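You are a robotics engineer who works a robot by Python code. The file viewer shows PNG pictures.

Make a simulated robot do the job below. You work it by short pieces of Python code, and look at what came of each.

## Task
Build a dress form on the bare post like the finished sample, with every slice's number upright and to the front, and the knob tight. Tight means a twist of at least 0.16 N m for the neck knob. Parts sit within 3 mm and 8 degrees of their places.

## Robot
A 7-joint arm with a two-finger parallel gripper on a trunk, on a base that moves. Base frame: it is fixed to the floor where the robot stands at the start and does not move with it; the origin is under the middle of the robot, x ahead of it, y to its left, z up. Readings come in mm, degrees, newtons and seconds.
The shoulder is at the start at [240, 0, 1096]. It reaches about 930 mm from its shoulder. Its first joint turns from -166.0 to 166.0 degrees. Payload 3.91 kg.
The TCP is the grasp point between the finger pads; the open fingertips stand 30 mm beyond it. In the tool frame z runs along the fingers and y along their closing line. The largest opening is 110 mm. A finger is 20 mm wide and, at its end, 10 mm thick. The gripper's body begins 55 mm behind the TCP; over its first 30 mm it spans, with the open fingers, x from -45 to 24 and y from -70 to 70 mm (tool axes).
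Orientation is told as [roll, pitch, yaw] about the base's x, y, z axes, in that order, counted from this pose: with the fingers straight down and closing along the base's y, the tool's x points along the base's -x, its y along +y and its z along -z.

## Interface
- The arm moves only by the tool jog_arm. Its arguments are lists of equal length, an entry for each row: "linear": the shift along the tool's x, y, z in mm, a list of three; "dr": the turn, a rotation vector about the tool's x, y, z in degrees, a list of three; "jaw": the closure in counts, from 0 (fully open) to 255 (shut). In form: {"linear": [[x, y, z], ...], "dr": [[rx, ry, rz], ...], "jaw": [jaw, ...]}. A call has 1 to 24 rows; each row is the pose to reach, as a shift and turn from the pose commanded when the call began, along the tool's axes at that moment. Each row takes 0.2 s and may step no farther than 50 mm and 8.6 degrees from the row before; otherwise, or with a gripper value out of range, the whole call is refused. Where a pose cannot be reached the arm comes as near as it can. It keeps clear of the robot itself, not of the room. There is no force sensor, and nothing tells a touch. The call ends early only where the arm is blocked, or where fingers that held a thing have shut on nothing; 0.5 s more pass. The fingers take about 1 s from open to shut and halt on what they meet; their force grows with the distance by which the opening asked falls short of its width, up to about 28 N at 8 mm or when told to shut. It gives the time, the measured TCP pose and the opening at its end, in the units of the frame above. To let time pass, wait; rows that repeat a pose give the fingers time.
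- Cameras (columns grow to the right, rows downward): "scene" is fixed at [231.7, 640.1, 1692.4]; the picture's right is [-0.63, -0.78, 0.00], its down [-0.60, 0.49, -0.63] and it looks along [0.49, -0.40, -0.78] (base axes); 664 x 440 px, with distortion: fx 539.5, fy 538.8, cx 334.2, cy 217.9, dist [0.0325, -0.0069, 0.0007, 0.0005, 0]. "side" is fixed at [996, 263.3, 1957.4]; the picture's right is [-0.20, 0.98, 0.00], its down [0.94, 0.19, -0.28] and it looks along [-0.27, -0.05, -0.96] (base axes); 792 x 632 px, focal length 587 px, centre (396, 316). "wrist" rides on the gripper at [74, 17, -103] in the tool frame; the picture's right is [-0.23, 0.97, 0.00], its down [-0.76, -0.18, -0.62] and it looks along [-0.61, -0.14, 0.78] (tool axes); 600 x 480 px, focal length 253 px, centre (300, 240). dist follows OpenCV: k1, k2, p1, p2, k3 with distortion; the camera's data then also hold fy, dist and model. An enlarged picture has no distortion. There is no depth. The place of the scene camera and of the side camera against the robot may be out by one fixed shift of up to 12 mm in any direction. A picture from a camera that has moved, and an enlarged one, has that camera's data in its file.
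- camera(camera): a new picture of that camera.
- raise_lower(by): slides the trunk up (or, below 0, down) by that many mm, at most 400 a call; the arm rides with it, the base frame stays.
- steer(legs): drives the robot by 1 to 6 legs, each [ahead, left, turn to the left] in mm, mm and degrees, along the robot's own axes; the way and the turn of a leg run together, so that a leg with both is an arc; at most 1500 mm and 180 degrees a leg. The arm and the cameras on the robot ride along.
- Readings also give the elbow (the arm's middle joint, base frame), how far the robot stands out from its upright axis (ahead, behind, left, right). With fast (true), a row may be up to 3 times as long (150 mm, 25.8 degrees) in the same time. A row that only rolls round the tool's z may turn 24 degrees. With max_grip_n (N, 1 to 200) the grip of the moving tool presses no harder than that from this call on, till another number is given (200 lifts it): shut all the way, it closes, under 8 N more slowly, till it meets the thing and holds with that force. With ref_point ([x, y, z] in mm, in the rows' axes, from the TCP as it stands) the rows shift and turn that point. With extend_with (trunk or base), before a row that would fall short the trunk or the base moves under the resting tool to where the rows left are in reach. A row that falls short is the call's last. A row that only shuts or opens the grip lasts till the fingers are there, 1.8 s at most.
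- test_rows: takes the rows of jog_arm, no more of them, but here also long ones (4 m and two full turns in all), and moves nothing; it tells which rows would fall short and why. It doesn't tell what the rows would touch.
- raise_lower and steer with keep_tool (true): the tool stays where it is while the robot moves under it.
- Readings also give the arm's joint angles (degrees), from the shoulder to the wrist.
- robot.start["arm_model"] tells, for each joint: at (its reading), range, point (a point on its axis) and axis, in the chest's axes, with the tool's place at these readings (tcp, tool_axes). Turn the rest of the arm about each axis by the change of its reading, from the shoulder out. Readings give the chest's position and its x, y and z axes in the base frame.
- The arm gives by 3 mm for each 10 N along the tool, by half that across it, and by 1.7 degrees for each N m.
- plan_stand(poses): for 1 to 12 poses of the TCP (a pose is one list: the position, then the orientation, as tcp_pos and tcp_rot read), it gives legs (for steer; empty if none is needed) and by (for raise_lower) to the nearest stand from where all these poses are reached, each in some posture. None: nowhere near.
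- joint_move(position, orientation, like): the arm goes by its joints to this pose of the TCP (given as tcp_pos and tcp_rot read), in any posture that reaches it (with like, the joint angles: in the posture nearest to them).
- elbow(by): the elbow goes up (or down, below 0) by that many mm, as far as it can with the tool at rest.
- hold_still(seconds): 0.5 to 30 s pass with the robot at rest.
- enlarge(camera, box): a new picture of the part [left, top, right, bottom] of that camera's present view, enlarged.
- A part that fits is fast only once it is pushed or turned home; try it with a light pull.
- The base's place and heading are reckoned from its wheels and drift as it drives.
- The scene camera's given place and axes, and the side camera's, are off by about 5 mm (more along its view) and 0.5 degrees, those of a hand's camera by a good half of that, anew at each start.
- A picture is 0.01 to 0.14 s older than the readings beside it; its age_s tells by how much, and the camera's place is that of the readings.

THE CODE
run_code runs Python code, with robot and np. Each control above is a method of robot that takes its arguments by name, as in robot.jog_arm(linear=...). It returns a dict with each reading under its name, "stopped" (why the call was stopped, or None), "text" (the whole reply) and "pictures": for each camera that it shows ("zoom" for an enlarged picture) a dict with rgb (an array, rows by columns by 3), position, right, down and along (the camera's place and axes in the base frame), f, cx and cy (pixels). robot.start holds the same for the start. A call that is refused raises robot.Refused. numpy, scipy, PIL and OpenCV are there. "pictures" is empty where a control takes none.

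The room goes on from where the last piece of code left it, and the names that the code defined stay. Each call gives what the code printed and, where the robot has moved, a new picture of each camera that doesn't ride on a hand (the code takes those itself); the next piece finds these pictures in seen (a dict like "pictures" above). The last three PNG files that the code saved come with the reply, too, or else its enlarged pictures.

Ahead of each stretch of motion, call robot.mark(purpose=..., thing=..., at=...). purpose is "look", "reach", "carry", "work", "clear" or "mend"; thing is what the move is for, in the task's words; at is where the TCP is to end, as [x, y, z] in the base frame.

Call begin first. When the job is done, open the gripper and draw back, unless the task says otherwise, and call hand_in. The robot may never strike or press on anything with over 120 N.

Request:
begin()

```text
The code runs in /workdir/runs/start0.
t: 0.0
tcp_pos: [450.9, 35.3, 1260.3]
tcp_rot: [0.1, 0.0, 0.0]
gripper_width: 109.8
joint angles: [66.6, 117.6, -34.5, 118.8, -33.5, 114.6, -99.7]
elbow: [379.9, -272.4, 1287.1]
trunk travel left (down, up): [-611.0, 71.0]
robot x, y, heading: [-4.1, 3.1, 0.0]
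stands out: [497.0, 340.0, 340.0, 340.0]
chest position: [140.4, 0.6, 1097.0]
chest axes: [[1.0, 0.0, 0.0], [0.0, 1.0, 0.0], [0.0, 0.0, 1.0]]
at 0 s; pictures: scene, side
```

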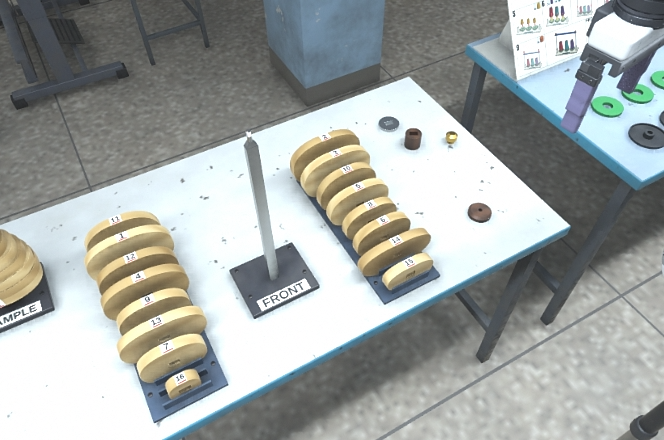

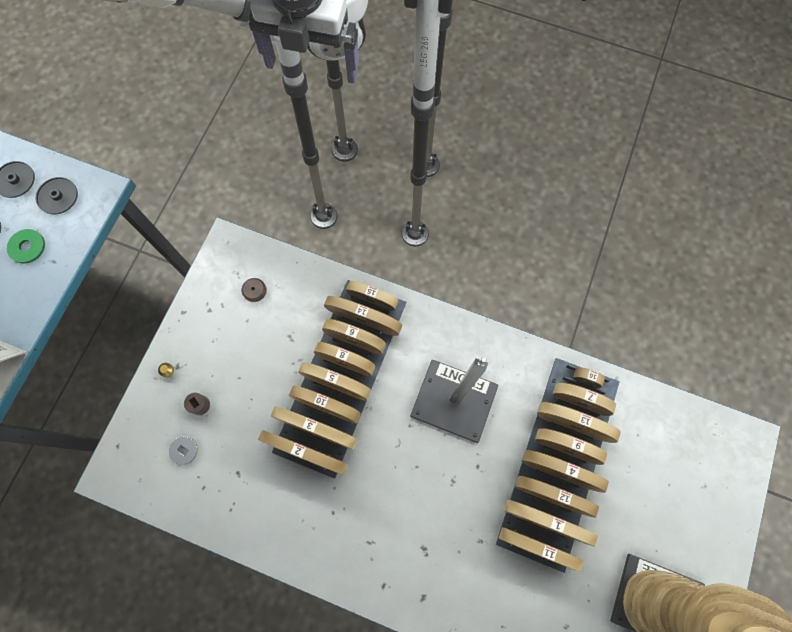

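```python
import json
s=robot.start
for k,v in s.items():
    if k=='pictures':
        for c,p in v.items():
            print(c,{kk:(vv if kk!='rgb' else vv.shape) for kk,vv in p.items()})
    else: print(k,v)
from PIL import Image
def save(p,name): Image.fromarray(p['rgb']).save(name)
r=robot.camera(camera='wrist'); print(r['text']); save(r['pictures']['wrist'],'w.png')
print({kk:(vv if kk!='rgb' else vv.shape) for kk,vv in r['pictures']['wrist'].items()})
```

```text
stopped None
text t: 0.0
tcp_pos: [450.9, 35.3, 1260.3]
tcp_rot: [0.1, 0.0, 0.0]
gripper_width: 109.8
joint angles: [66.6, 117.6, -34.5, 118.8, -33.5, 114.6, -99.7]
elbow: [379.9, -272.4, 1287.1]
trunk travel left (down, up): [-611.0, 71.0]
robot x, y, heading: [-4.1, 3.1, 0.0]
stands out: [497.0, 340.0, 340.0, 340.0]
chest position: [140.4, 0.6, 1097.0]
chest axes: [[1.0, 0.0, 0.0], [0.0, 1.0, 0.0], [0.0, 0.0, 1.0]]
t 0.0
tcp_pos [450.9, 35.3, 1260.3]
tcp_rot [0.1, 0.0, 0.0]
gripper_width 109.8
joint angles [66.6, 117.6, -34.5, 118.8, -33.5, 114.6, -99.7]
elbow [379.9, -272.4, 1287.1]
trunk travel left (down, up) [-611.0, 71.0]
robot x, y, heading [-4.1, 3.1, 0.0]
stands out [497.0, 340.0, 340.0, 340.0]
chest position [140.4, 0.6, 1097.0]
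chest axes [[1.0, 0.0, 0.0], [0.0, 1.0, 0.0], [0.0, 0.0, 1.0]]
scene {'position': array([ 231.7,  640.1, 1692.4]), 'right': array([-0.6261, -0.7797,  0.    ]), 'down': array([-0.6046,  0.4854, -0.6316]), 'along': array([ 0.4924, -0.3954, -0.7753]), 'f': 539.5, 'cx': 334.2, 'cy': 217.9, 'fy': 538.8, 'dist': array([ 0.0325, -0.0069,  0.0007,  0.0005,  0.    ]), 'model': 'radial', 'age_s': 0.131, 'rgb': (440, 664, 3)}
wrist {'position': array([ 379.6,   52.3, 1362.9]), 'right': array([ 2.260e-01,  9.742e-01, -9.000e-04]), 'down': array([ 0.761 , -0.176 ,  0.6244]), 'along': array([ 0.6081, -0.1418, -0.7811]), 'f': 253.1, 'cx': 300.0, 'cy': 240.0, 'age_s': 0.112, 'rgb': (480, 600, 3)}
side {'position': array([ 996. ,  263.3, 1957.4]), 'right': array([-0.1973,  0.9804,  0.    ]), 'down': array([ 0.942 ,  0.1895, -0.277 ]), 'along': array([-0.2715, -0.0546, -0.9609]), 'f': 587.3, 'cx': 396.0, 'cy': 316.0, 'age_s': 0.14, 'rgb': (632, 792, 3)}
arm_model {'at': [66.61, 117.63, -34.45, 118.78, -33.53, 114.62, -99.72], 'range': [[-164.0, 164.0], [-66.0, 124.0], [-147.0, 147.0], [2.0, 147.0], [-164.0, 164.0], [-115.0, 115.0], [-172.0, 172.0]], 'point': [[100.0, 0.0, 100.0], [100.0, 0.0, 0.0], [138.0, -87.8, 50.1], [239.6, -272.4, 192.7], [274.3, -184.6, 267.5], [311.7, 34.7, 369.6], [311.8, 34.7, 299.6]], 'axis': [[0.0, 0.0, -1.0], [-0.9179, -0.3969, 0.0], [0.3517, -0.8132, 0.4637], [-0.861, -0.0865, 0.5012], [0.1529, 0.8959, 0.4171], [-0.9857, 0.1686, -0.001], [0.0011, 0.0004, -1.0]], 'slides': [False, False, False, False, False, False, False], 'tcp': [311.9, 34.8, 164.6], 'tool_axes': [[-1.0, -0.0002, -0.0011], [-0.0002, 1.0, 0.0004], [0.0011, 0.0004, -1.0]]}
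taken
{'position': array([ 379.6,   52.3, 1362.9]), 'right': array([ 2.260e-01,  9.742e-01, -9.000e-04]), 'down': array([ 0.761 , -0.176 ,  0.6244]), 'along': array([ 0.6081, -0.1418, -0.7811]), 'f': 253.1, 'cx': 300.0, 'cy': 240.0, 'age_s': 0.112, 'rgb': (480, 600, 3)}
at 0 s; pictures: w.png
```

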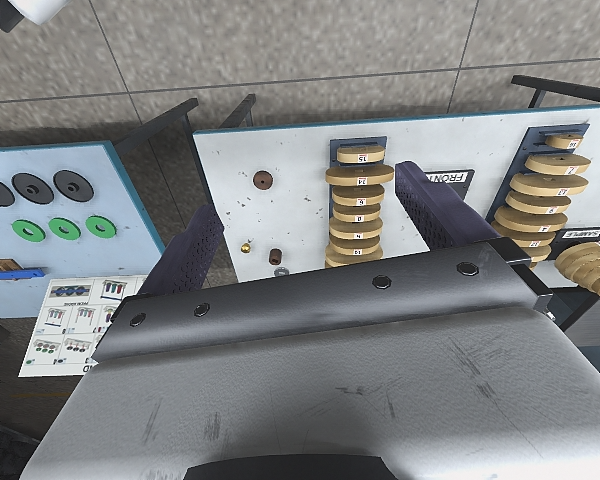

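```python
def zoom(cam,box,name=None):
    r=robot.enlarge(camera=cam,box=[int(b) for b in box]); p=r['pictures']['zoom']
    if name: save(p,name)
    return p
p=zoom('scene',[0,200,130,340],'a.png');print({kk:(vv if kk!='rgb' else vv.shape) for kk,vv in p.items()})
p=zoom('side',[600,520,792,632],'b.png');print({kk:(vv if kk!='rgb' else vv.shape) for kk,vv in p.items()})
p=zoom('wrist',[500,200,600,310],'c.png')
```

```text
{'position': array([ 231.7,  640.1, 1692.4]), 'right': array([-0.6261, -0.7797,  0.    ]), 'down': array([-0.6046,  0.4854, -0.6316]), 'along': array([ 0.4924, -0.3954, -0.7753]), 'f': 1704.7, 'cx': 1061.1, 'cy': 56.6, 'age_s': 0.131, 'rgb': (441, 664, 3)}
{'position': array([ 996. ,  263.3, 1957.4]), 'right': array([-0.1973,  0.9804,  0.    ]), 'down': array([ 0.942 ,  0.1895, -0.277 ]), 'along': array([-0.2715, -0.0546, -0.9609]), 'f': 2422.8, 'cx': -841.5, 'cy': -671.5, 'age_s': 0.14, 'rgb': (632, 792, 3)}
at 0 s; pictures: a.png, b.png, c.png
```

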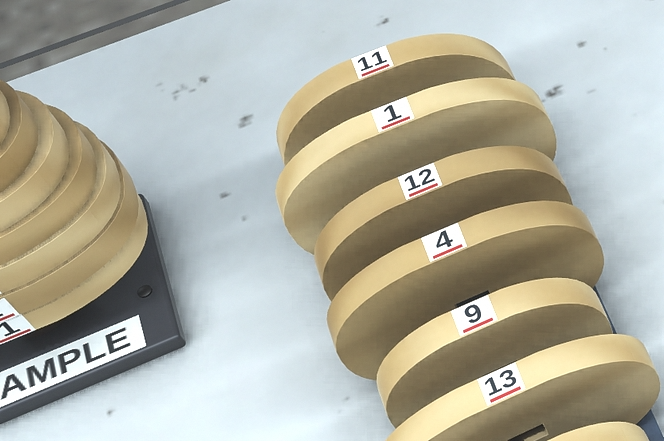

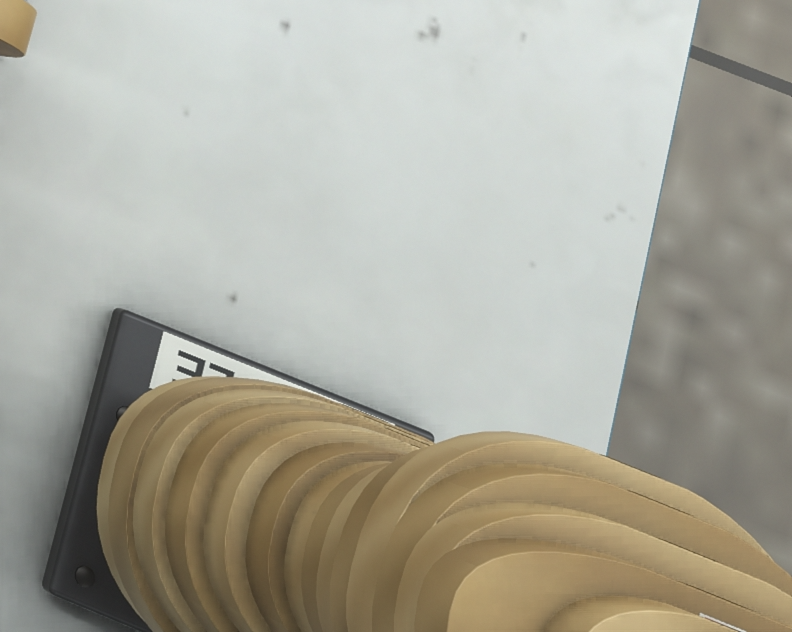

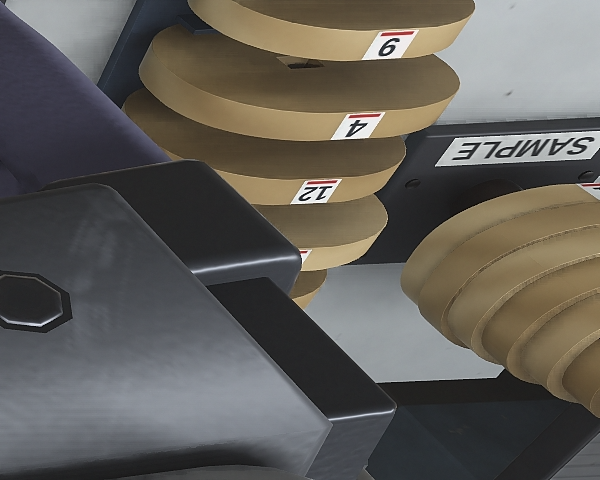

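```python
p=zoom('scene',[365,100,505,235],'a.png')
p=zoom('side',[130,340,240,480],'b.png')
p=zoom('scene',[190,115,340,325],'c.png')
```

```text
at 0 s; pictures: a.png, b.png, c.png
```

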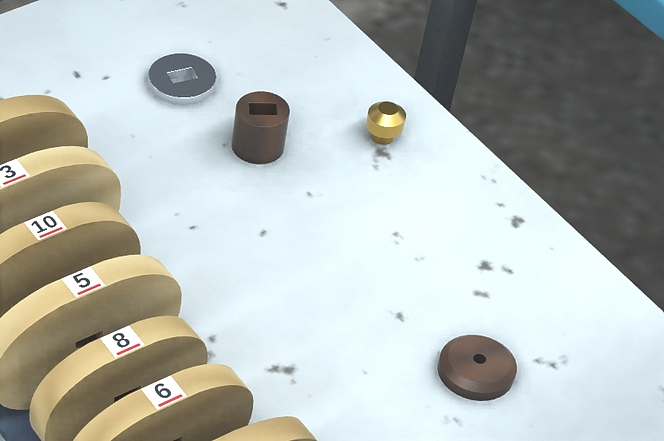

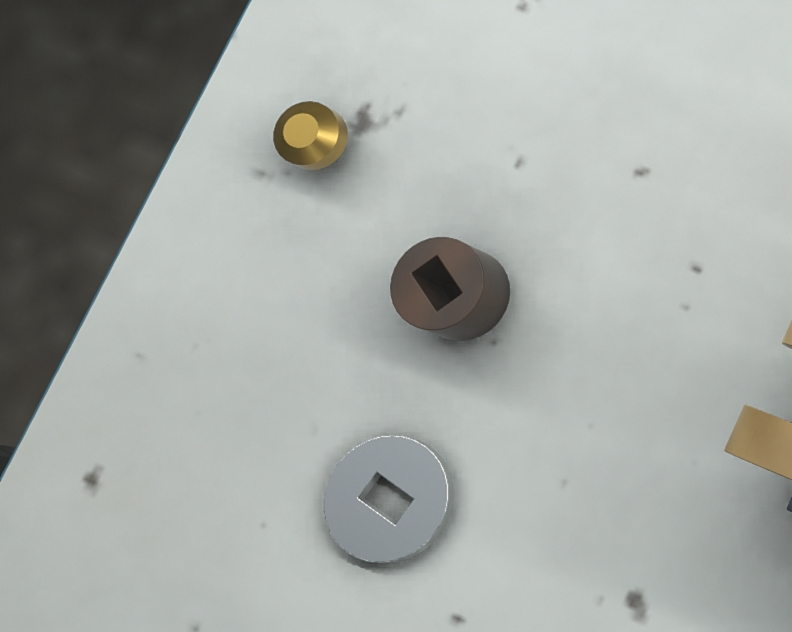

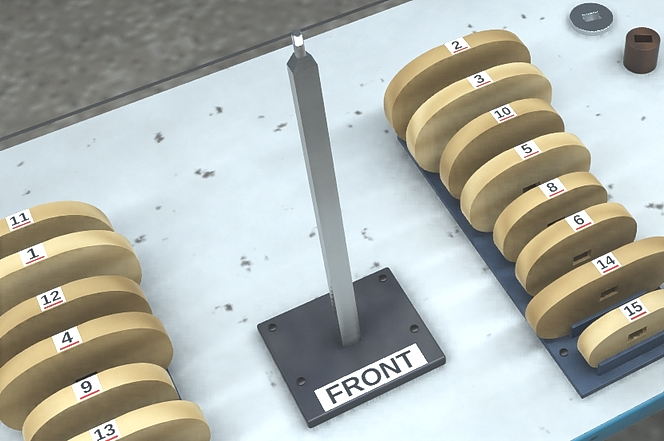

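```python
p=zoom('scene',[270,110,460,310],'a.png')
p=zoom('scene',[60,195,260,430],'b.png')
p=zoom('side',[240,265,430,490],'c.png')
```

```text
at 0 s; pictures: a.png, b.png, c.png
```

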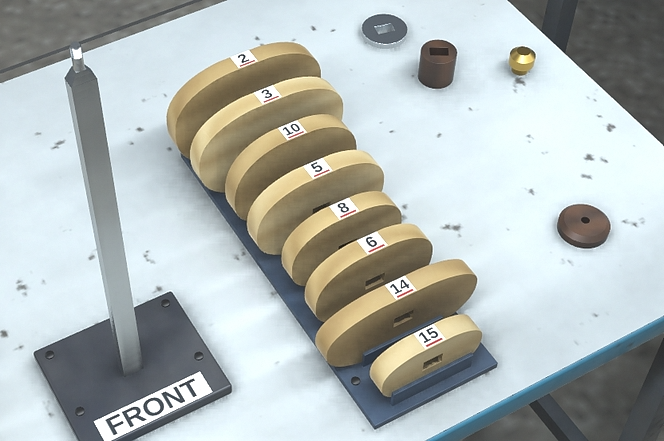

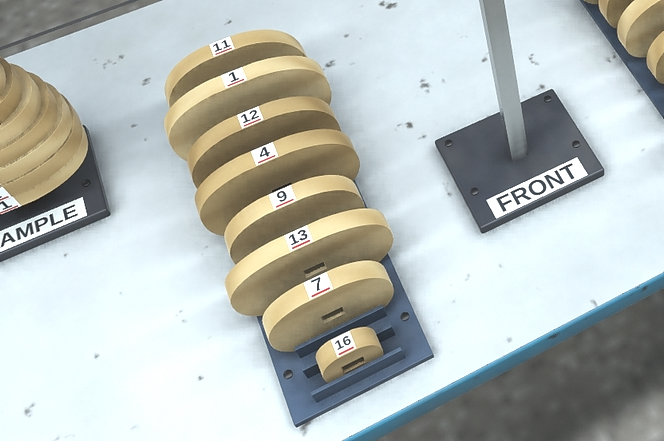

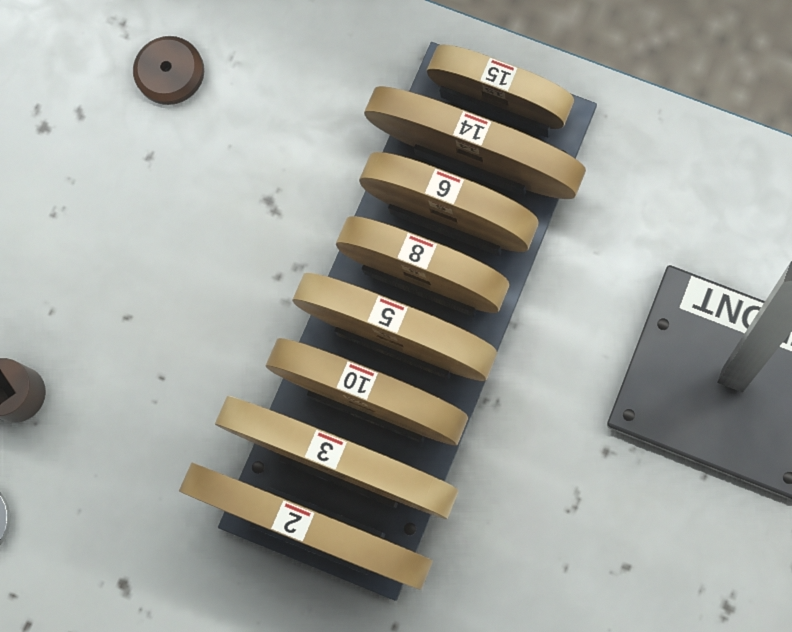

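```python
import time, cv2
from scipy.spatial.transform import Rotation as Rot
np.set_printoptions(precision=2,suppress=True,linewidth=160)
def camR(p):
    R=np.array([p['right'],p['down'],p['along']],float).T
    u,_,vt=np.linalg.svd(R); return u@vt
def mosaic(cam,box,k=6):
    # undistorted big picture of the box (in undistorted px of the camera), magnified k
    W,H={'scene':(664,440),'side':(792,632),'wrist':(600,480)}[cam]
    base=robot.start['pictures'][cam]
    f=base['f']*k; l,t,r_,b=box
    cx=(base['cx']-l)*k; cy=(base['cy']-t)*k
    out=np.zeros((int((b-t)*k),int((r_-l)*k),3),np.uint8)
    tw,th=int(W/k),int(H/k)
    nx=max(1,int(np.ceil((r_-l-tw)/(tw-6)))+1); ny=max(1,int(np.ceil((b-t-th)/(th-6)))+1)
    for y in np.linspace(t,max(t,b-th),ny):
        for x in np.linspace(l,max(l,r_-tw),nx):
            x=int(min(x,W-tw));y_=int(min(y,H-th))
            p=zoom(cam,[x,y_,x+tw,y_+th])
            s_=f/p['f']
            # continuous coords: pixel centre i is at i+0.5
            M=np.array([[s_,0,cx-0.5+s_*(0.5-p['cx'])],[0,s_,cy-0.5+s_*(0.5-p['cy'])]])
            w=cv2.warpAffine(p['rgb'],M,(out.shape[1],out.shape[0]),flags=cv2.INTER_LINEAR)
            m=cv2.warpAffine(np.full(p['rgb'].shape[:2],255,np.uint8),M,(out.shape[1],out.shape[0]),flags=cv2.INTER_LINEAR)==255
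            out[m]=w[m]
    return dict(rgb=out,position=p['position'],right=p['right'],down=p['down'],along=p['along'],f=f,cx=cx,cy=cy,cam=cam)
t0=time.time()
M0={}
M0['wrist']=mosaic('wrist',[150,90,600,310]); print(time.time()-t0)
save(M0['wrist'],'mw.png')
```

```text
9.819207668304443
at 0 s; pictures: none, as the robot has not moved
```

```python
M0['scene']=mosaic('scene',[0,60,600,440])
M0['side']=mosaic('side',[60,200,792,632])
save(M0['scene'],'ms.png');save(M0['side'],'md.png')
import pickle; pickle.dump(M0,open('M0.pkl','wb'))
def crop(m,box,name,scale=1,grid=None,pts=None):
    l,t,r_,b=[int(v) for v in box]
    im=Image.fromarray(m['rgb']).crop((l,t,r_,b))
    if scale!=1: im=im.resize((int(im.width*scale),int(im.height*scale)),Image.LANCZOS)
    a=np.array(im)
    if grid:
        for x in range((l//grid+1)*grid,r_,grid):
            X=int((x-l)*scale); cv2.line(a,(X,0),(X,8),(255,0,0),1); cv2.putText(a,str(x),(X-14,20),0,0.36,(255,0,0),1)
        for y in range((t//grid+1)*grid,b,grid):
            Y=int((y-t)*scale); cv2.line(a,(0,Y),(8,Y),(255,0,0),1); cv2.putText(a,str(y),(10,Y+4),0,0.36,(255,0,0),1)
    if pts is not None:
        for q in pts:
            cv2.circle(a,(int(round(((q[0]-l)*scale-.5)*16)),int(round(((q[1]-t)*scale-.5)*16))),14,(255,0,0),-1,cv2.LINE_AA,4)
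    Image.fromarray(a).save(name)
for c,n in (('wrist','a.png'),('scene','b.png'),('side','c.png')):
    m=M0[c];print(m['rgb'].shape)
    crop(m,[0,0,m['rgb'].shape[1],m['rgb'].shape[0]],n,scale=1/3 if c!='wrist' else .5,grid=300)
import os;print(os.getcwd())
```

```text
(1320, 2700, 3)
(2280, 3600, 3)
(2592, 4392, 3)
/workdir/runs/start0
at 0 s; pictures: a.png, b.png, c.png
```

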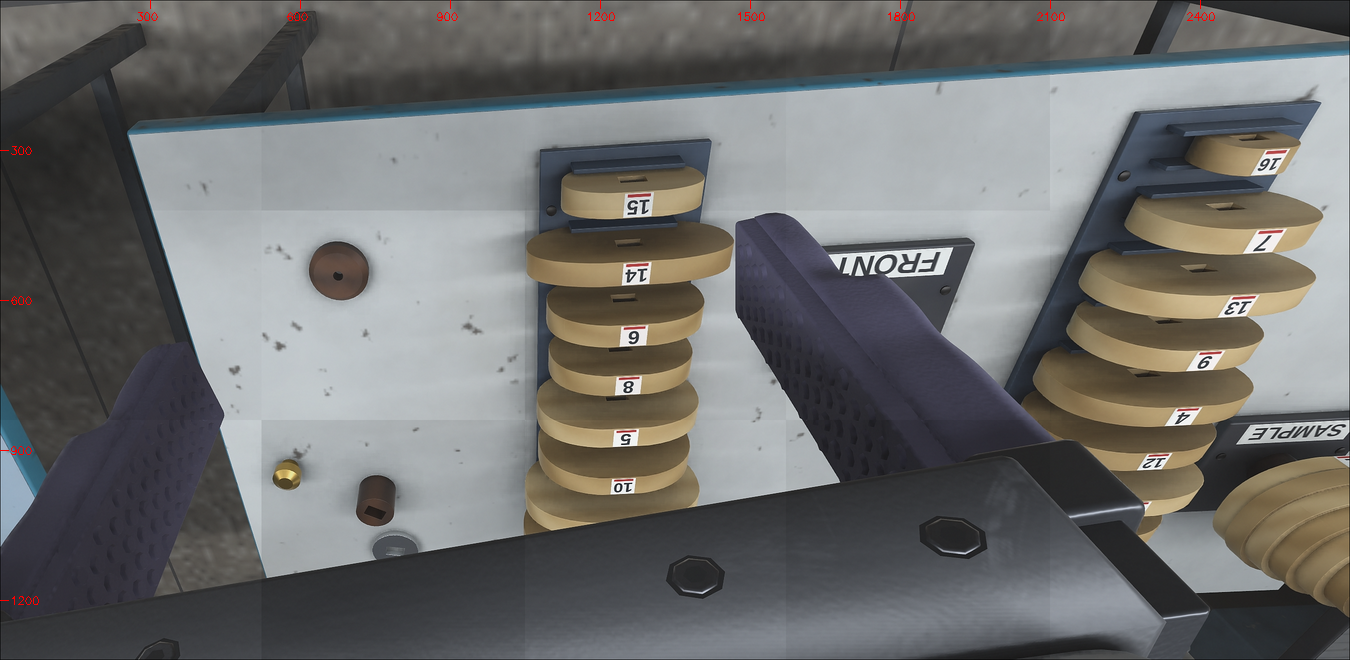

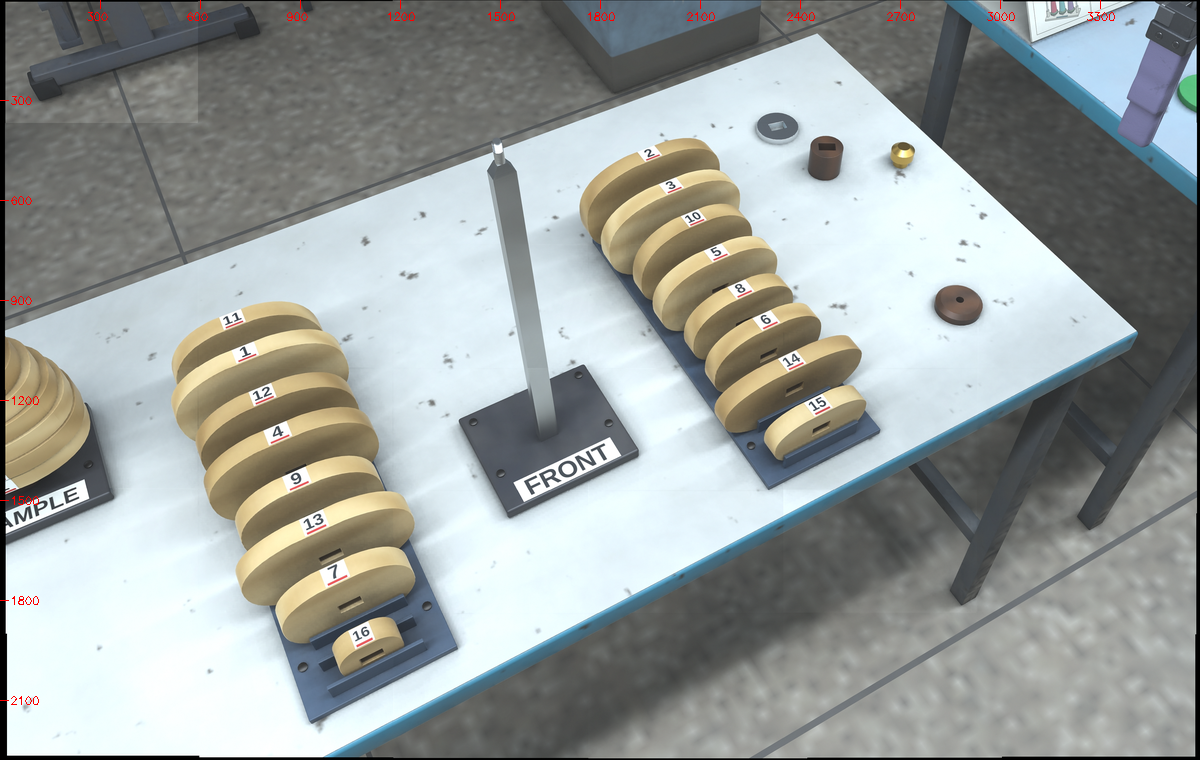

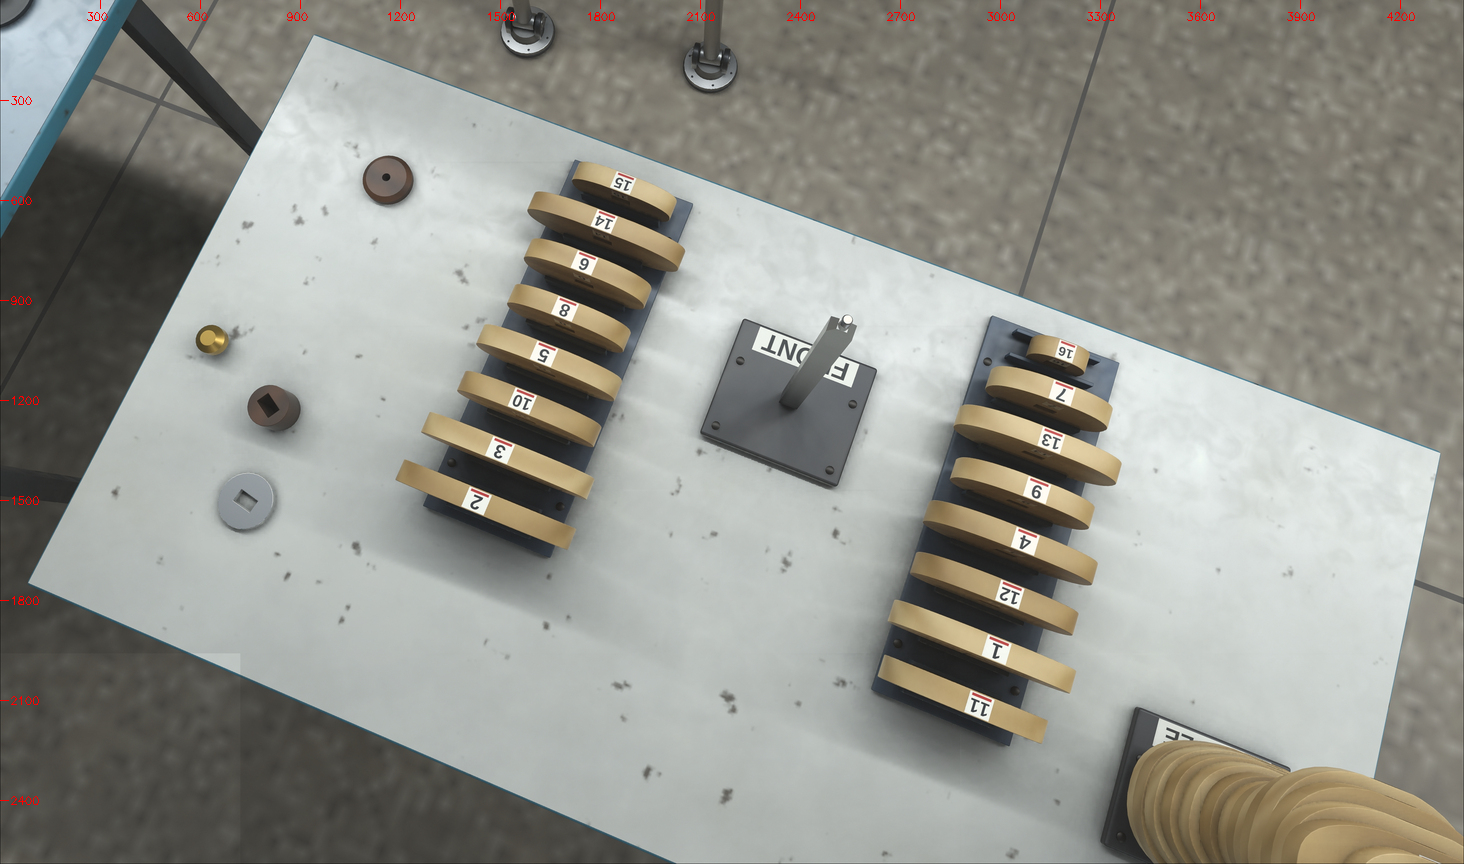

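```python
from scipy import ndimage as ndi
from scipy.optimize import least_squares
def ray(p,uv):
    d=camR(p)@np.array([(uv[0]-p['cx'])/p['f'],(uv[1]-p['cy'])/p['f'],1.]); return np.array(p['position'],float),d/np.linalg.norm(d)
def proj(p,X):
    q=(np.asarray(X,float)-p['position'])@camR(p); return np.stack([p['cx']+p['f']*q[...,0]/q[...,2],p['cy']+p['f']*q[...,1]/q[...,2]],-1)
def tri(obs):
    A=np.zeros((3,3));b=np.zeros(3);rs=[ray(p,uv) for p,uv in obs]
    for o,d in rs:
        P=np.eye(3)-np.outer(d,d);A+=P;b+=P@o
    X=np.linalg.solve(A,b); return X,np.array([np.linalg.norm(np.cross(X-o,d)) for o,d in rs])
def onz(p,uv,z):
    o,d=ray(p,uv); return o+d*(z-o[2])/d[2]
def reds(m,amin=60):
    a=m['rgb'].astype(float)
    red=(a[...,0]-a[...,1]>55)&(a[...,2]>a[...,1]-16)&(a[...,0]>95)
    lab,n=ndi.label(red); out=[]
    for i,sl in enumerate(ndi.find_objects(lab)):
        ys,xs=np.nonzero(lab[sl]==i+1)
        if len(ys)<amin: continue
        P=np.c_[xs+sl[1].start+.5,ys+sl[0].start+.5]; c=P.mean(0)
        w,v=np.linalg.eigh(np.cov(P.T)); L=np.sqrt(12*w[1])
        if w[1]/max(w[0],1e-6)>6: out.append((c,v[:,1]*L/2,len(ys)))
    return out
approx={'scene':{2:(650,157),3:(673,190),10:(696,221),5:(718,257),8:(743,293),6:(769,325),14:(794,365),15:(821,409),11:(233,324),1:(246,358),12:(263,399),4:(279,438),9:(297,485),13:(315,527),7:(336,579),16:(363,641)},
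'side':{15:(626,176),14:(606,214),6:(586,256),8:(567,302),5:(546,347),10:(525,393),3:(502,443),2:(480,493),16:(1068,344),7:(1062,384),13:(1053,432),9:(1038,482),4:(1027,533),12:(1011,587),1:(999,642),11:(982,698)},
'wrist':{15:(639,196),14:(637,265),6:(634,327),8:(629,378),5:(626,430),10:(624,480),16:(1275,152),7:(1270,232),13:(1243,297),9:(1208,353),4:(1187,409),12:(1157,455)}}
OBS={}
for c in approx:
    rr=reds(M0[c]); k=2 if c=='wrist' else 3
    for n,uv in approx[c].items():
        q=min(rr,key=lambda r:np.linalg.norm(r[0]-np.array(uv)*k))
        if np.linalg.norm(q[0]-np.array(uv)*k)<20: OBS.setdefault('r%d'%n,{})[c]=q[0]
        else: print('miss',c,n)
for k,o in OBS.items():
    X,e=tri([(M0[c],uv) for c,uv in o.items()]); print(k,X,e)
```

```text
r2 [963.41  75.43 845.92] [0.08 0.08]
r3 [913.33  84.04 837.21] [0.36 0.36]
r10 [861.32  97.88 836.07] [3.12 4.84 6.21]
r5 [811.72 106.23 827.62] [3.26 4.5  5.76]
r8 [762.17 114.64 818.23] [3.45 4.29 5.41]
r6 [712.63 123.12 819.95] [3.7  4.12 5.11]
r14 [663.25 131.49 808.59] [3.97 3.88 4.76]
r15 [613.98 139.88 793.23] [4.4  3.69 4.52]
r11 [1047.61  555.44  831.97] [1.37 1.37]
r1 [997.37 564.   834.53] [1.53 1.53]
r12 [944.97 573.53 829.63] [2.98 3.08 3.58]
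r4 [895.17 581.81 828.9 ] [3.07 2.9  3.22]
r9 [845.43 590.04 818.05] [3.29 2.77 2.85]
r13 [795.79 598.42 816.29] [3.27 2.57 2.48]
r7 [746.14 606.75 805.4 ] [3.5  2.49 2.28]
r16 [696.52 614.96 774.46] [3.88 2.49 2.3 ]
at 0 s; pictures: none, as the robot has not moved
```

```python
X,e=tri([(M0['scene'],(1137*3,333*3)),(M0['side'],(314*3,35*3)),(M0['wrist'],(256,266))]);print(X,e)
X,e=tri([(M0['scene'],(817*3,34*3)),(M0['side'],(28*3,582*3))]);print(X,e)
X,e=tri([(M0['scene'],(498*3,146*3)),(M0['side'],(847*3,320*3))]);print('post top',X,e)
for a,b in (((508,514),(877,369)),((638,451),(743,319)),((584,365),(701,432)),((459,421),(837,485))):
    print(tri([(M0['scene'],np.array(a)*3),(M0['side'],np.array(b)*3)]))
def rect(m,O,ex,ey,w,h,res):
    # picture of plane O+ex*i+ey*j ; res mm/px
    i,j=np.meshgrid((np.arange(int(w/res))+.5)*res,(np.arange(int(h/res))+.5)*res)
    P=np.asarray(O,float)+i[...,None]*np.asarray(ex,float)+j[...,None]*np.asarray(ey,float)
    uv=(proj(m,P)-.5).astype(np.float32)
    return cv2.remap(m['rgb'],uv[...,0],uv[...,1],cv2.INTER_LINEAR)
for c,n in (('wrist','a.png'),('scene','b.png'),('side','c.png')):
    Image.fromarray(rect(M0[c],[450,-200,720],[0,1,0],[1,0,0],1200,850,1)).save(n)
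```

```text
[ 496.36 -252.05  722.9 ] [5.83 4.59 8.4 ]
[1137.09 -373.6   712.27] [2.37 2.37]
post top [ 801.8   351.45 1131.38] [0.83 0.83]
(array([750.66, 434.16, 719.27]), array([2.1, 2.1]))
(array([726.13, 285.72, 720.74]), array([1.26, 1.26]))
(array([853.03, 264.23, 721.09]), array([1.51, 1.51]))
(array([878.4 , 412.39, 718.28]), array([1.5, 1.5]))
at 0 s; pictures: a.png, b.png, c.png
```

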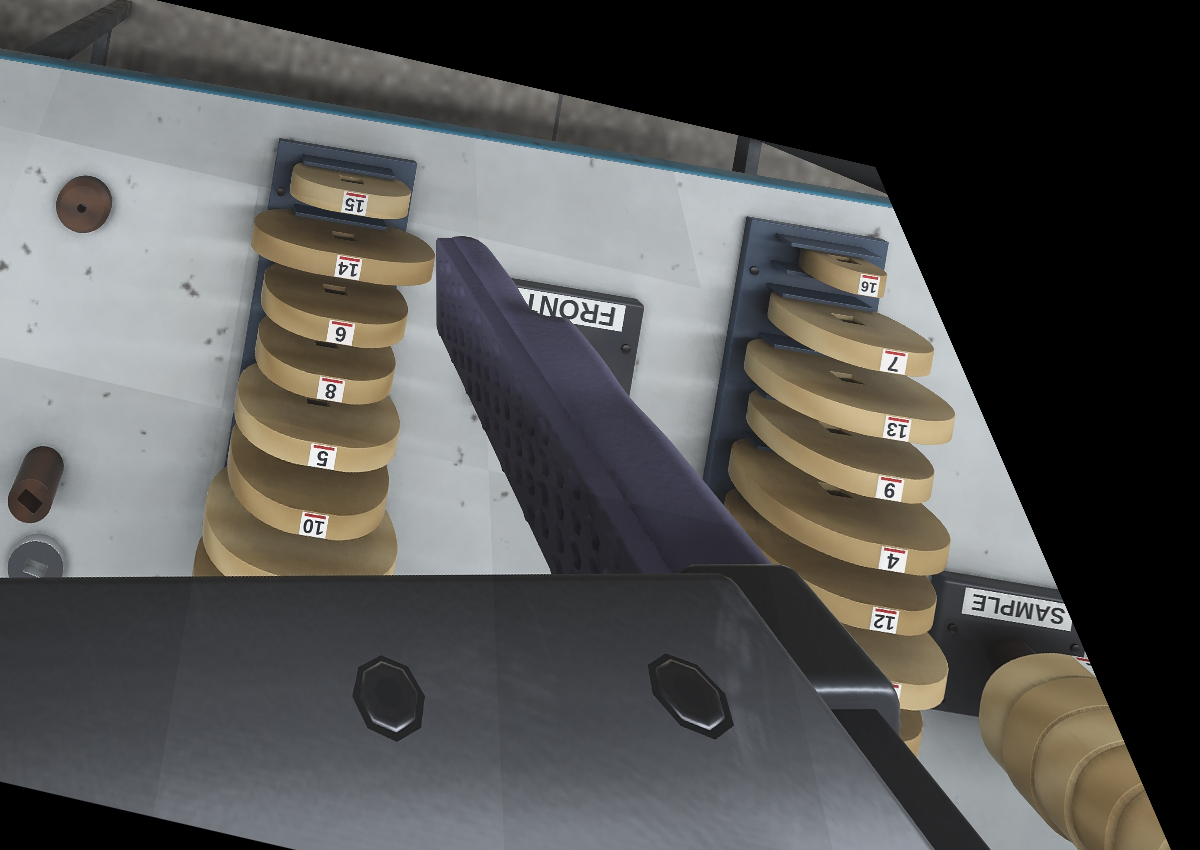

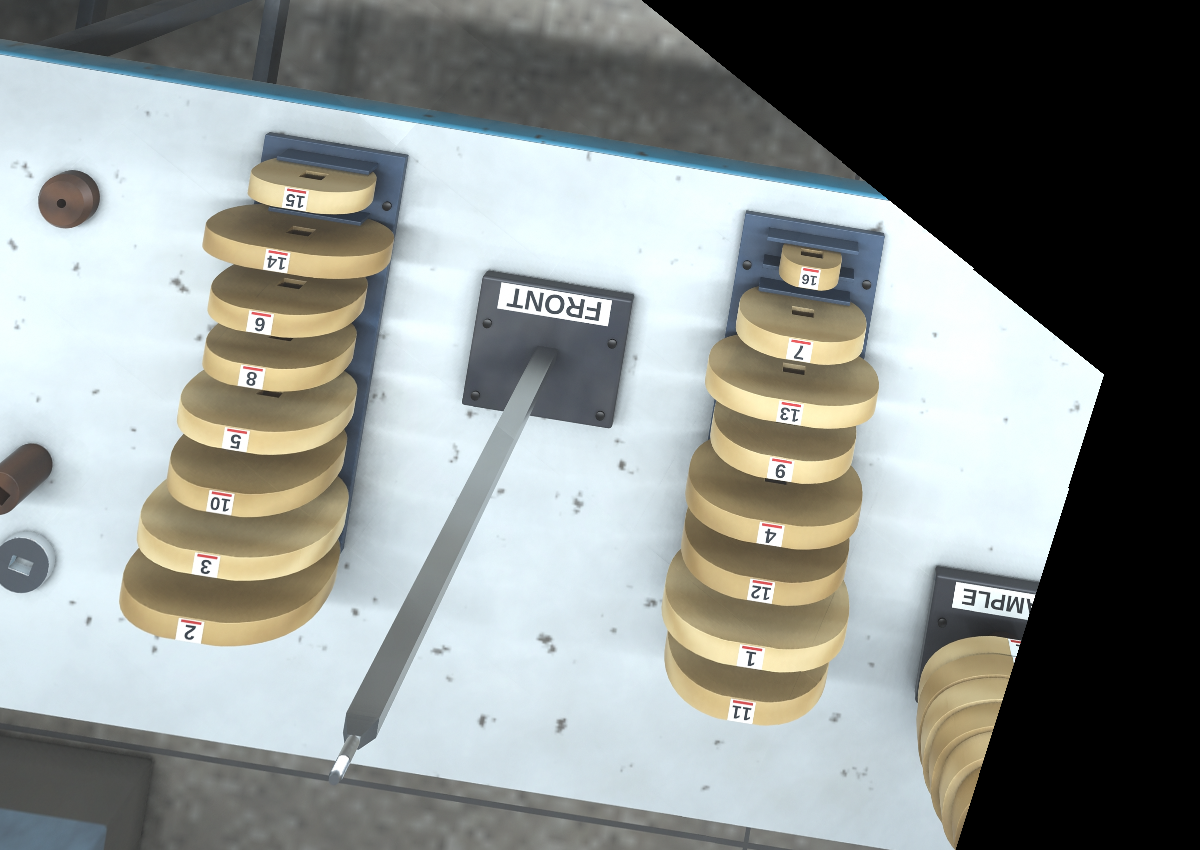

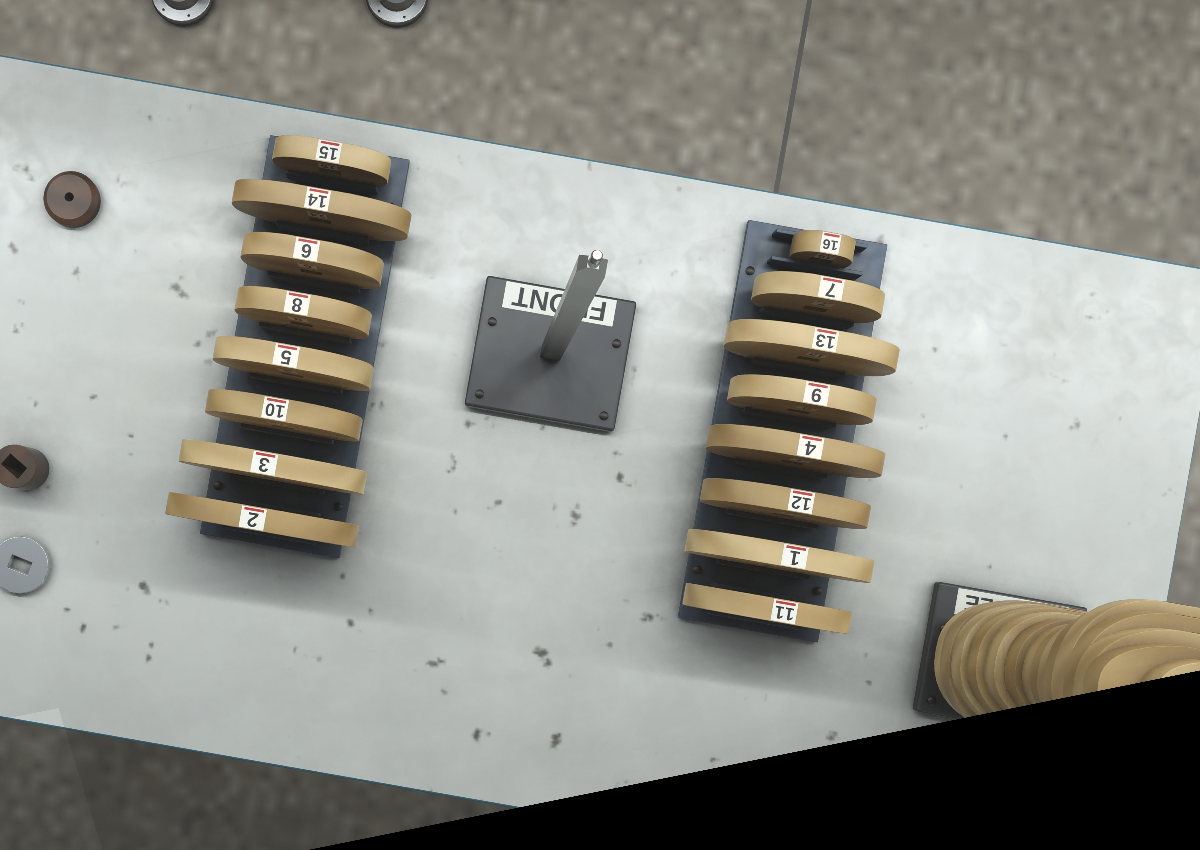

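```python
specks=[(25,172),(12,247),(76,272),(179,289),(150,117),(93,397),(131,436),(144,587),(67,609),(83,628),(149,652),(350,623),(435,662),(541,655),(477,735),(556,740),(575,515),(620,478),(498,502),(452,465),(648,617),(609,645),(679,189),(589,166),(934,349),(1076,424),(831,735),(868,682),(443,692),(18,328),(444,160),(1005,422),(713,760),(989,566)]
def gray(a): return cv2.cvtColor(a,cv2.COLOR_RGB2GRAY).astype(np.float32)
def match_plane(mref,m,X,half=14,search=22,res=.33,ex=(0,1,0),ey=(1,0,0)):
    ex=np.array(ex,float);ey=np.array(ey,float)
    T=gray(rect(mref,X-half*(ex+ey),ex,ey,2*half,2*half,res))
    S=half+search
    I=gray(rect(m,X-S*(ex+ey),ex,ey,2*S,2*S,res))
    hp=lambda a:cv2.GaussianBlur(a,(0,0),1.5)-cv2.GaussianBlur(a,(0,0),14)
    c=cv2.matchTemplate(hp(I),hp(T),cv2.TM_CCOEFF_NORMED)
    j,i=np.unravel_index(np.argmax(c),c.shape)
    if not(0<i<c.shape[1]-1 and 0<j<c.shape[0]-1): return None,0
    di=.5*(c[j,i-1]-c[j,i+1])/(c[j,i-1]-2*c[j,i]+c[j,i+1]); dj=.5*(c[j-1,i]-c[j+1,i])/(c[j-1,i]-2*c[j,i]+c[j+1,i])
    return X+((i+di)*res-search)*ex+((j+dj)*res-search)*ey,c[j,i]
for n,(i,j) in enumerate(specks):
    X=np.array([450+j,-200+i,720.]); o={'side':proj(M0['side'],X)}
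    s_=''
    for c in('scene','wrist'):
        Y,q=match_plane(M0['side'],M0[c],X)
        if q>0.8: o[c]=proj(M0[c],Y); s_+=' %s %s %.2f'%(c,Y-X,q)
    print(n,s_)
    if len(o)>1: OBS['s%d'%n]=o
```

```text
0  scene [-2.9  -1.34  0.  ] 0.94 wrist [ 2.29 12.47  0.  ] 0.94
1  scene [-3.26 -0.39  0.  ] 0.99 wrist [ 1.18 13.2   0.  ] 0.99
2  scene [-4.04  0.19  0.  ] 0.99 wrist [ 0.12 12.39  0.  ] 0.99
3  scene [-5.42  0.51  0.  ] 0.99 wrist [-1.23 10.75  0.  ] 0.99
4  scene [-4.22 -2.11  0.  ] 0.98 wrist [ 1.94 10.01  0.  ] 0.98
5  scene [-5.15  2.25  0.  ] 0.99 wrist [-2.06 13.1   0.  ] 0.95
6  scene [-5.97  2.74  0.  ] 0.99 wrist [-3.08 12.64  0.  ] 0.99
7 
8  scene [-6.94  5.37  0.  ] 0.99
9  scene [-7.37  5.64  0.  ] 1.00
10 
11  scene [-10.8    4.68   0.  ] 0.99
12  scene [-12.33   4.95   0.  ] 0.98
13  scene [-13.45   4.28   0.  ] 0.99
14  scene [-13.91   5.47   0.  ] 1.00
15  scene [-15.02   5.26   0.  ] 0.99
16  scene [-12.26   2.68   0.  ] 0.99
17  scene [-12.29   2.11   0.  ] 0.99
18 
19  scene [-10.22   2.43   0.  ] 0.99 wrist [-7.05  6.94  0.  ] 0.98
20  scene [-14.43   3.48   0.  ] 0.94
21  scene [-14.23   3.95   0.  ] 0.99
22 
23  scene [-9.91 -0.86  0.  ] 0.80 wrist [-3.64  2.19  0.  ] 0.86
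24  scene [-14.81   0.04   0.  ] 0.95
25 
26 
27  scene [-17.93   2.72   0.  ] 0.98
28  scene [-12.92   5.21   0.  ] 0.99
29  scene [-3.79  1.15  0.  ] 0.99 wrist [-0.16 13.82  0.  ] 0.99
30 
31  scene [-16.06   0.32   0.  ] 0.97 wrist [-11.76  18.89   0.  ] 0.98
32 
33  scene [-17.9    1.21   0.  ] 0.91 wrist [-14.77  -3.6    0.  ] 0.91
at 0 s; pictures: none, as the robot has not moved
```

```python
OBS['s31'].pop('wrist')
CORR={'scene':np.zeros(6),'side':np.zeros(6),'wrist':np.zeros(6)}
def fix(p,c=None,corr=None):
    c=c or p['cam']; v=(corr or CORR)[c]
    raw=p.get('raw') or dict(position=p['position'],right=p['right'],down=p['down'],along=p['along'])
    R=camR(raw); R2=R@Rot.from_rotvec(v[3:],degrees=True).as_matrix()
    q=dict(p); q.update(position=raw['position']+R@v[:3],right=R2[:,0],down=R2[:,1],along=R2[:,2],raw=raw,cam=c); return q
VIEWS=dict(M0)
def BA(verbose=True):
    keys=list(OBS); X0=np.array([tri([(fix(VIEWS[c]),uv) for c,uv in OBS[k].items()])[0] for k in keys])
    def un(x): return {'scene':x[:6],'side':x[6:12],'wrist':x[12:18]},x[18],x[19:].reshape(-1,3)
    def res(x,split=False):
        co,zt,X=un(x); V={c:fix(m,corr=co) for c,m in VIEWS.items()}; r=[];names=[]
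        for c in V:
            idx=[i for i,k in enumerate(keys) if c in OBS[k]]
            if idx:
                e=(proj(V[c],X[idx])-np.array([OBS[keys[i]][c] for i in idx]))/.7; r+=list(e.ravel()); names+=[(c,keys[i],ee) for i,ee in zip(idx,e)]
        if split: return names
        r+=[(X[i,2]-zt)/.1 for i,k in enumerate(keys) if k[0]=='s']
        for c,(a,b) in {'scene':(7,.4),'side':(7,.4),'wrist':(2,.2)}.items(): r+=list(co[c][:3]/a)+list(co[c][3:]/b)
        return np.array(r)
    x0=np.r_[CORR['scene'],CORR['side'],CORR['wrist'],715,X0.ravel()]
    s=least_squares(res,x0,loss='soft_l1',f_scale=2); co,zt,X=un(s.x)
    CORR.update(co)
    nm=res(s.x,True); print('rms px',.7*np.sqrt(np.mean([e@e for _,_,e in nm])),[(a,b,e) for a,b,e in nm if e@e>9])
    return dict(zip(keys,X)),zt
PT,ZT=BA(); print(CORR,ZT)
for k in PT:
    if k[0]=='r': print(k,PT[k])
a=PT['r2']-PT['r15'];b=PT['r11']-PT['r16'];print(np.degrees(np.arctan2(a[1],a[0])),np.degrees(np.arctan2(b[1],b[0])),np.linalg.norm(a[:2])/7,np.linalg.norm(b[:2])/7)
```

```text
rms px 0.15976848893058931 []
{'scene': array([-7.44,  8.16,  4.88,  0.19, -0.32,  0.44]), 'side': array([ 5.86,  8.3 ,  7.64,  0.06,  0.16, -0.4 ]), 'wrist': array([-1.2 ,  0.66, -1.25,  0.07,  0.13,  0.19])} 710.1839287440657
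r2 [967.34  88.46 844.57]
r3 [917.67  96.85 835.35]
r10 [868.02 105.33 828.4 ]
r5 [818.4  113.7  819.29]
r8 [768.77 122.12 809.19]
r6 [719.08 130.56 810.2 ]
r14 [669.45 138.98 798.13]
r15 [619.81 147.44 782.07]
r11 [1048.26  565.11  837.27]
r1 [998.62 573.58 839.23]
r12 [948.98 581.95 829.36]
r4 [899.3  590.36 828.32]
r9 [849.66 598.74 817.18]
r13 [800.06 607.22 815.18]
r7 [750.41 615.68 804.04]
r16 [700.8  624.05 772.89]
-9.631181068532117 -9.627572812306152 50.35723948813937 50.347165697039365
at 0 s; pictures: none, as the robot has not moved
```

```python
TH=-9.63
U=np.array([np.cos(np.radians(TH)),np.sin(np.radians(TH)),0]);V=np.array([-U[1],U[0],0]);Z=np.array([0,0,1.])
F={c:fix(m) for c,m in M0.items()}
crop(M0['scene'],[1420,400,1580,600],'a.png',scale=4,grid=20)
crop(M0['side'],[2440,910,2610,1080],'b.png',scale=4,grid=20)
crop(M0['scene'],[2620,380,2800,540],'c.png',scale=4,grid=20)
X,e=tri([(F['scene'],(498*3,146*3)),(F['side'],(847*3,320*3))]);print('post top',X,e)
for a,b in (((508,514),(877,369)),((638,451),(743,319)),((584,365),(701,432)),((459,421),(837,485))):
    print(tri([(F['scene'],np.array(a)*3),(F['side'],np.array(b)*3)]))
```

```text
post top [ 805.82  360.85 1127.41] [0.08 0.08]
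(array([755.  , 445.32, 721.66]), array([0.08, 0.08]))
(array([731.2 , 297.82, 720.78]), array([0.7, 0.7]))
(array([857.19, 276.77, 722.36]), array([0.09, 0.09]))
(array([881.69, 423.89, 721.84]), array([0.21, 0.21]))
at 0 s; pictures: a.png, b.png, c.png
```

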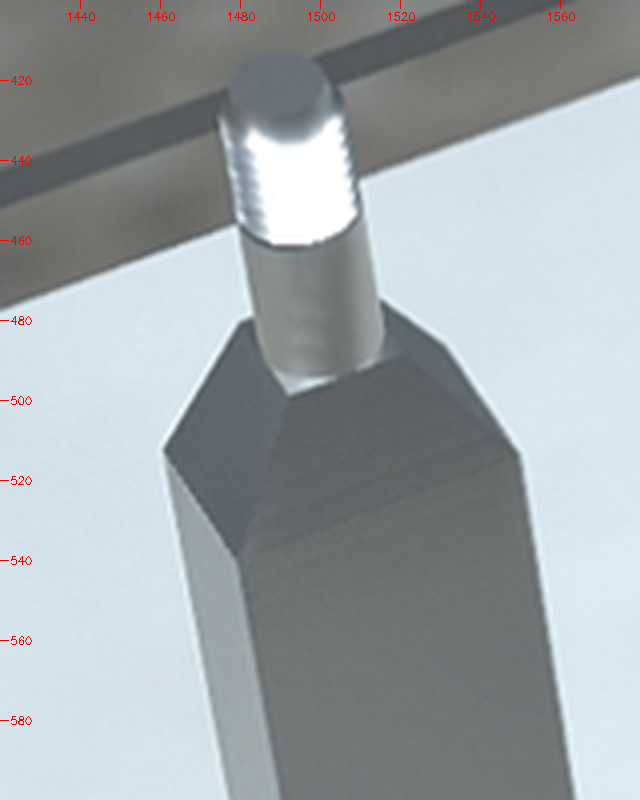

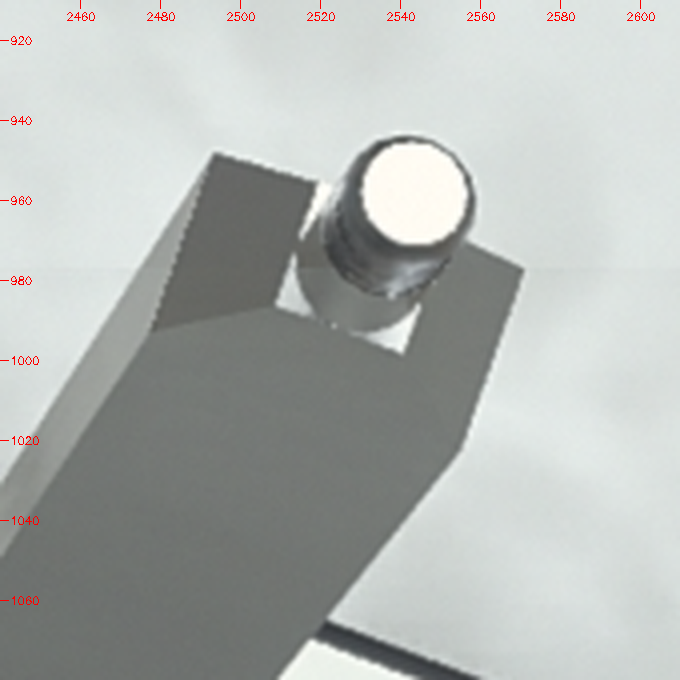

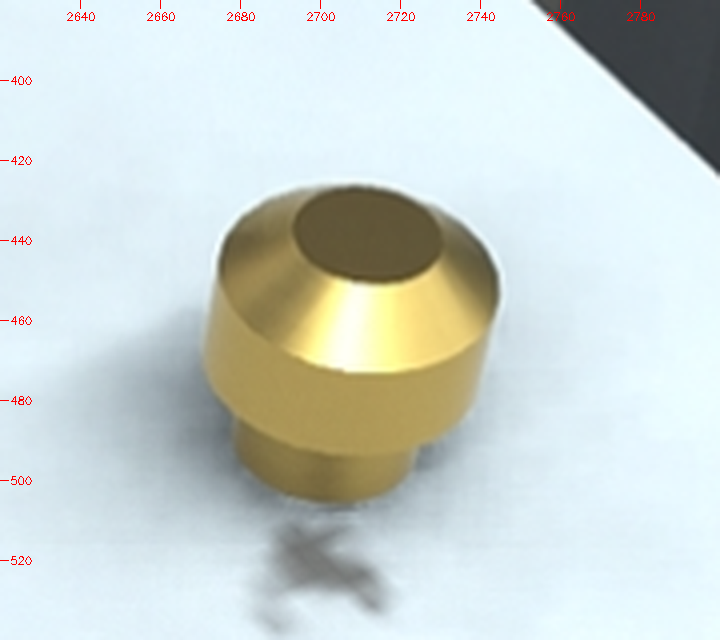

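```python
S,D,W0=F['scene'],F['side'],F['wrist']
top,e=tri([(S,(1489.5,422)),(D,(2543.6,958.1))]);print(top,e)
P0=np.array([top[0],top[1],0])
def T(X): X=np.asarray(X)-P0; return np.stack([X@U,X@V,X[...,2]],-1)
def B(u,v,z): return P0+u*U+v*V+z*Z
for a,b in (((1479.8,539),(2570.7,977.3)),((1550,513.5),(2493.3,948)),((1461,512.5),(2555.5,1022.5))):
    X,e=tri([(S,a),(D,b)]);print(T(X),e)
X,e=tri([(S,(1479.5,480.5)),(D,(2540.7,998.5))]);print(T(X),e)
crop(M0['scene'],[2250,320,2560,560],'a.png',scale=3,grid=20)
crop(M0['side'],[560,950,940,1620],'b.png',scale=2,grid=20)
im=np.hstack([M0['scene']['rgb'][830:1010,2790:2970],M0['side']['rgb'][450:630,1070:1250],M0['wrist']['rgb'][450:630,590:770]])
crop(dict(rgb=im),[0,0,540,180],'c.png',scale=3,grid=20)
```

```text
[ 806.47  360.91 1132.4 ] [0.01 0.01]
[  -5.83    9.85 1101.12] [0.06 0.06]
[  -5.87  -10.12 1100.88] [0. 0.]
[   6.09   10.05 1100.91] [0.04 0.04]
[   4.22    4.08 1110.93] [0.01 0.01]
at 0 s; pictures: a.png, b.png, c.png
```

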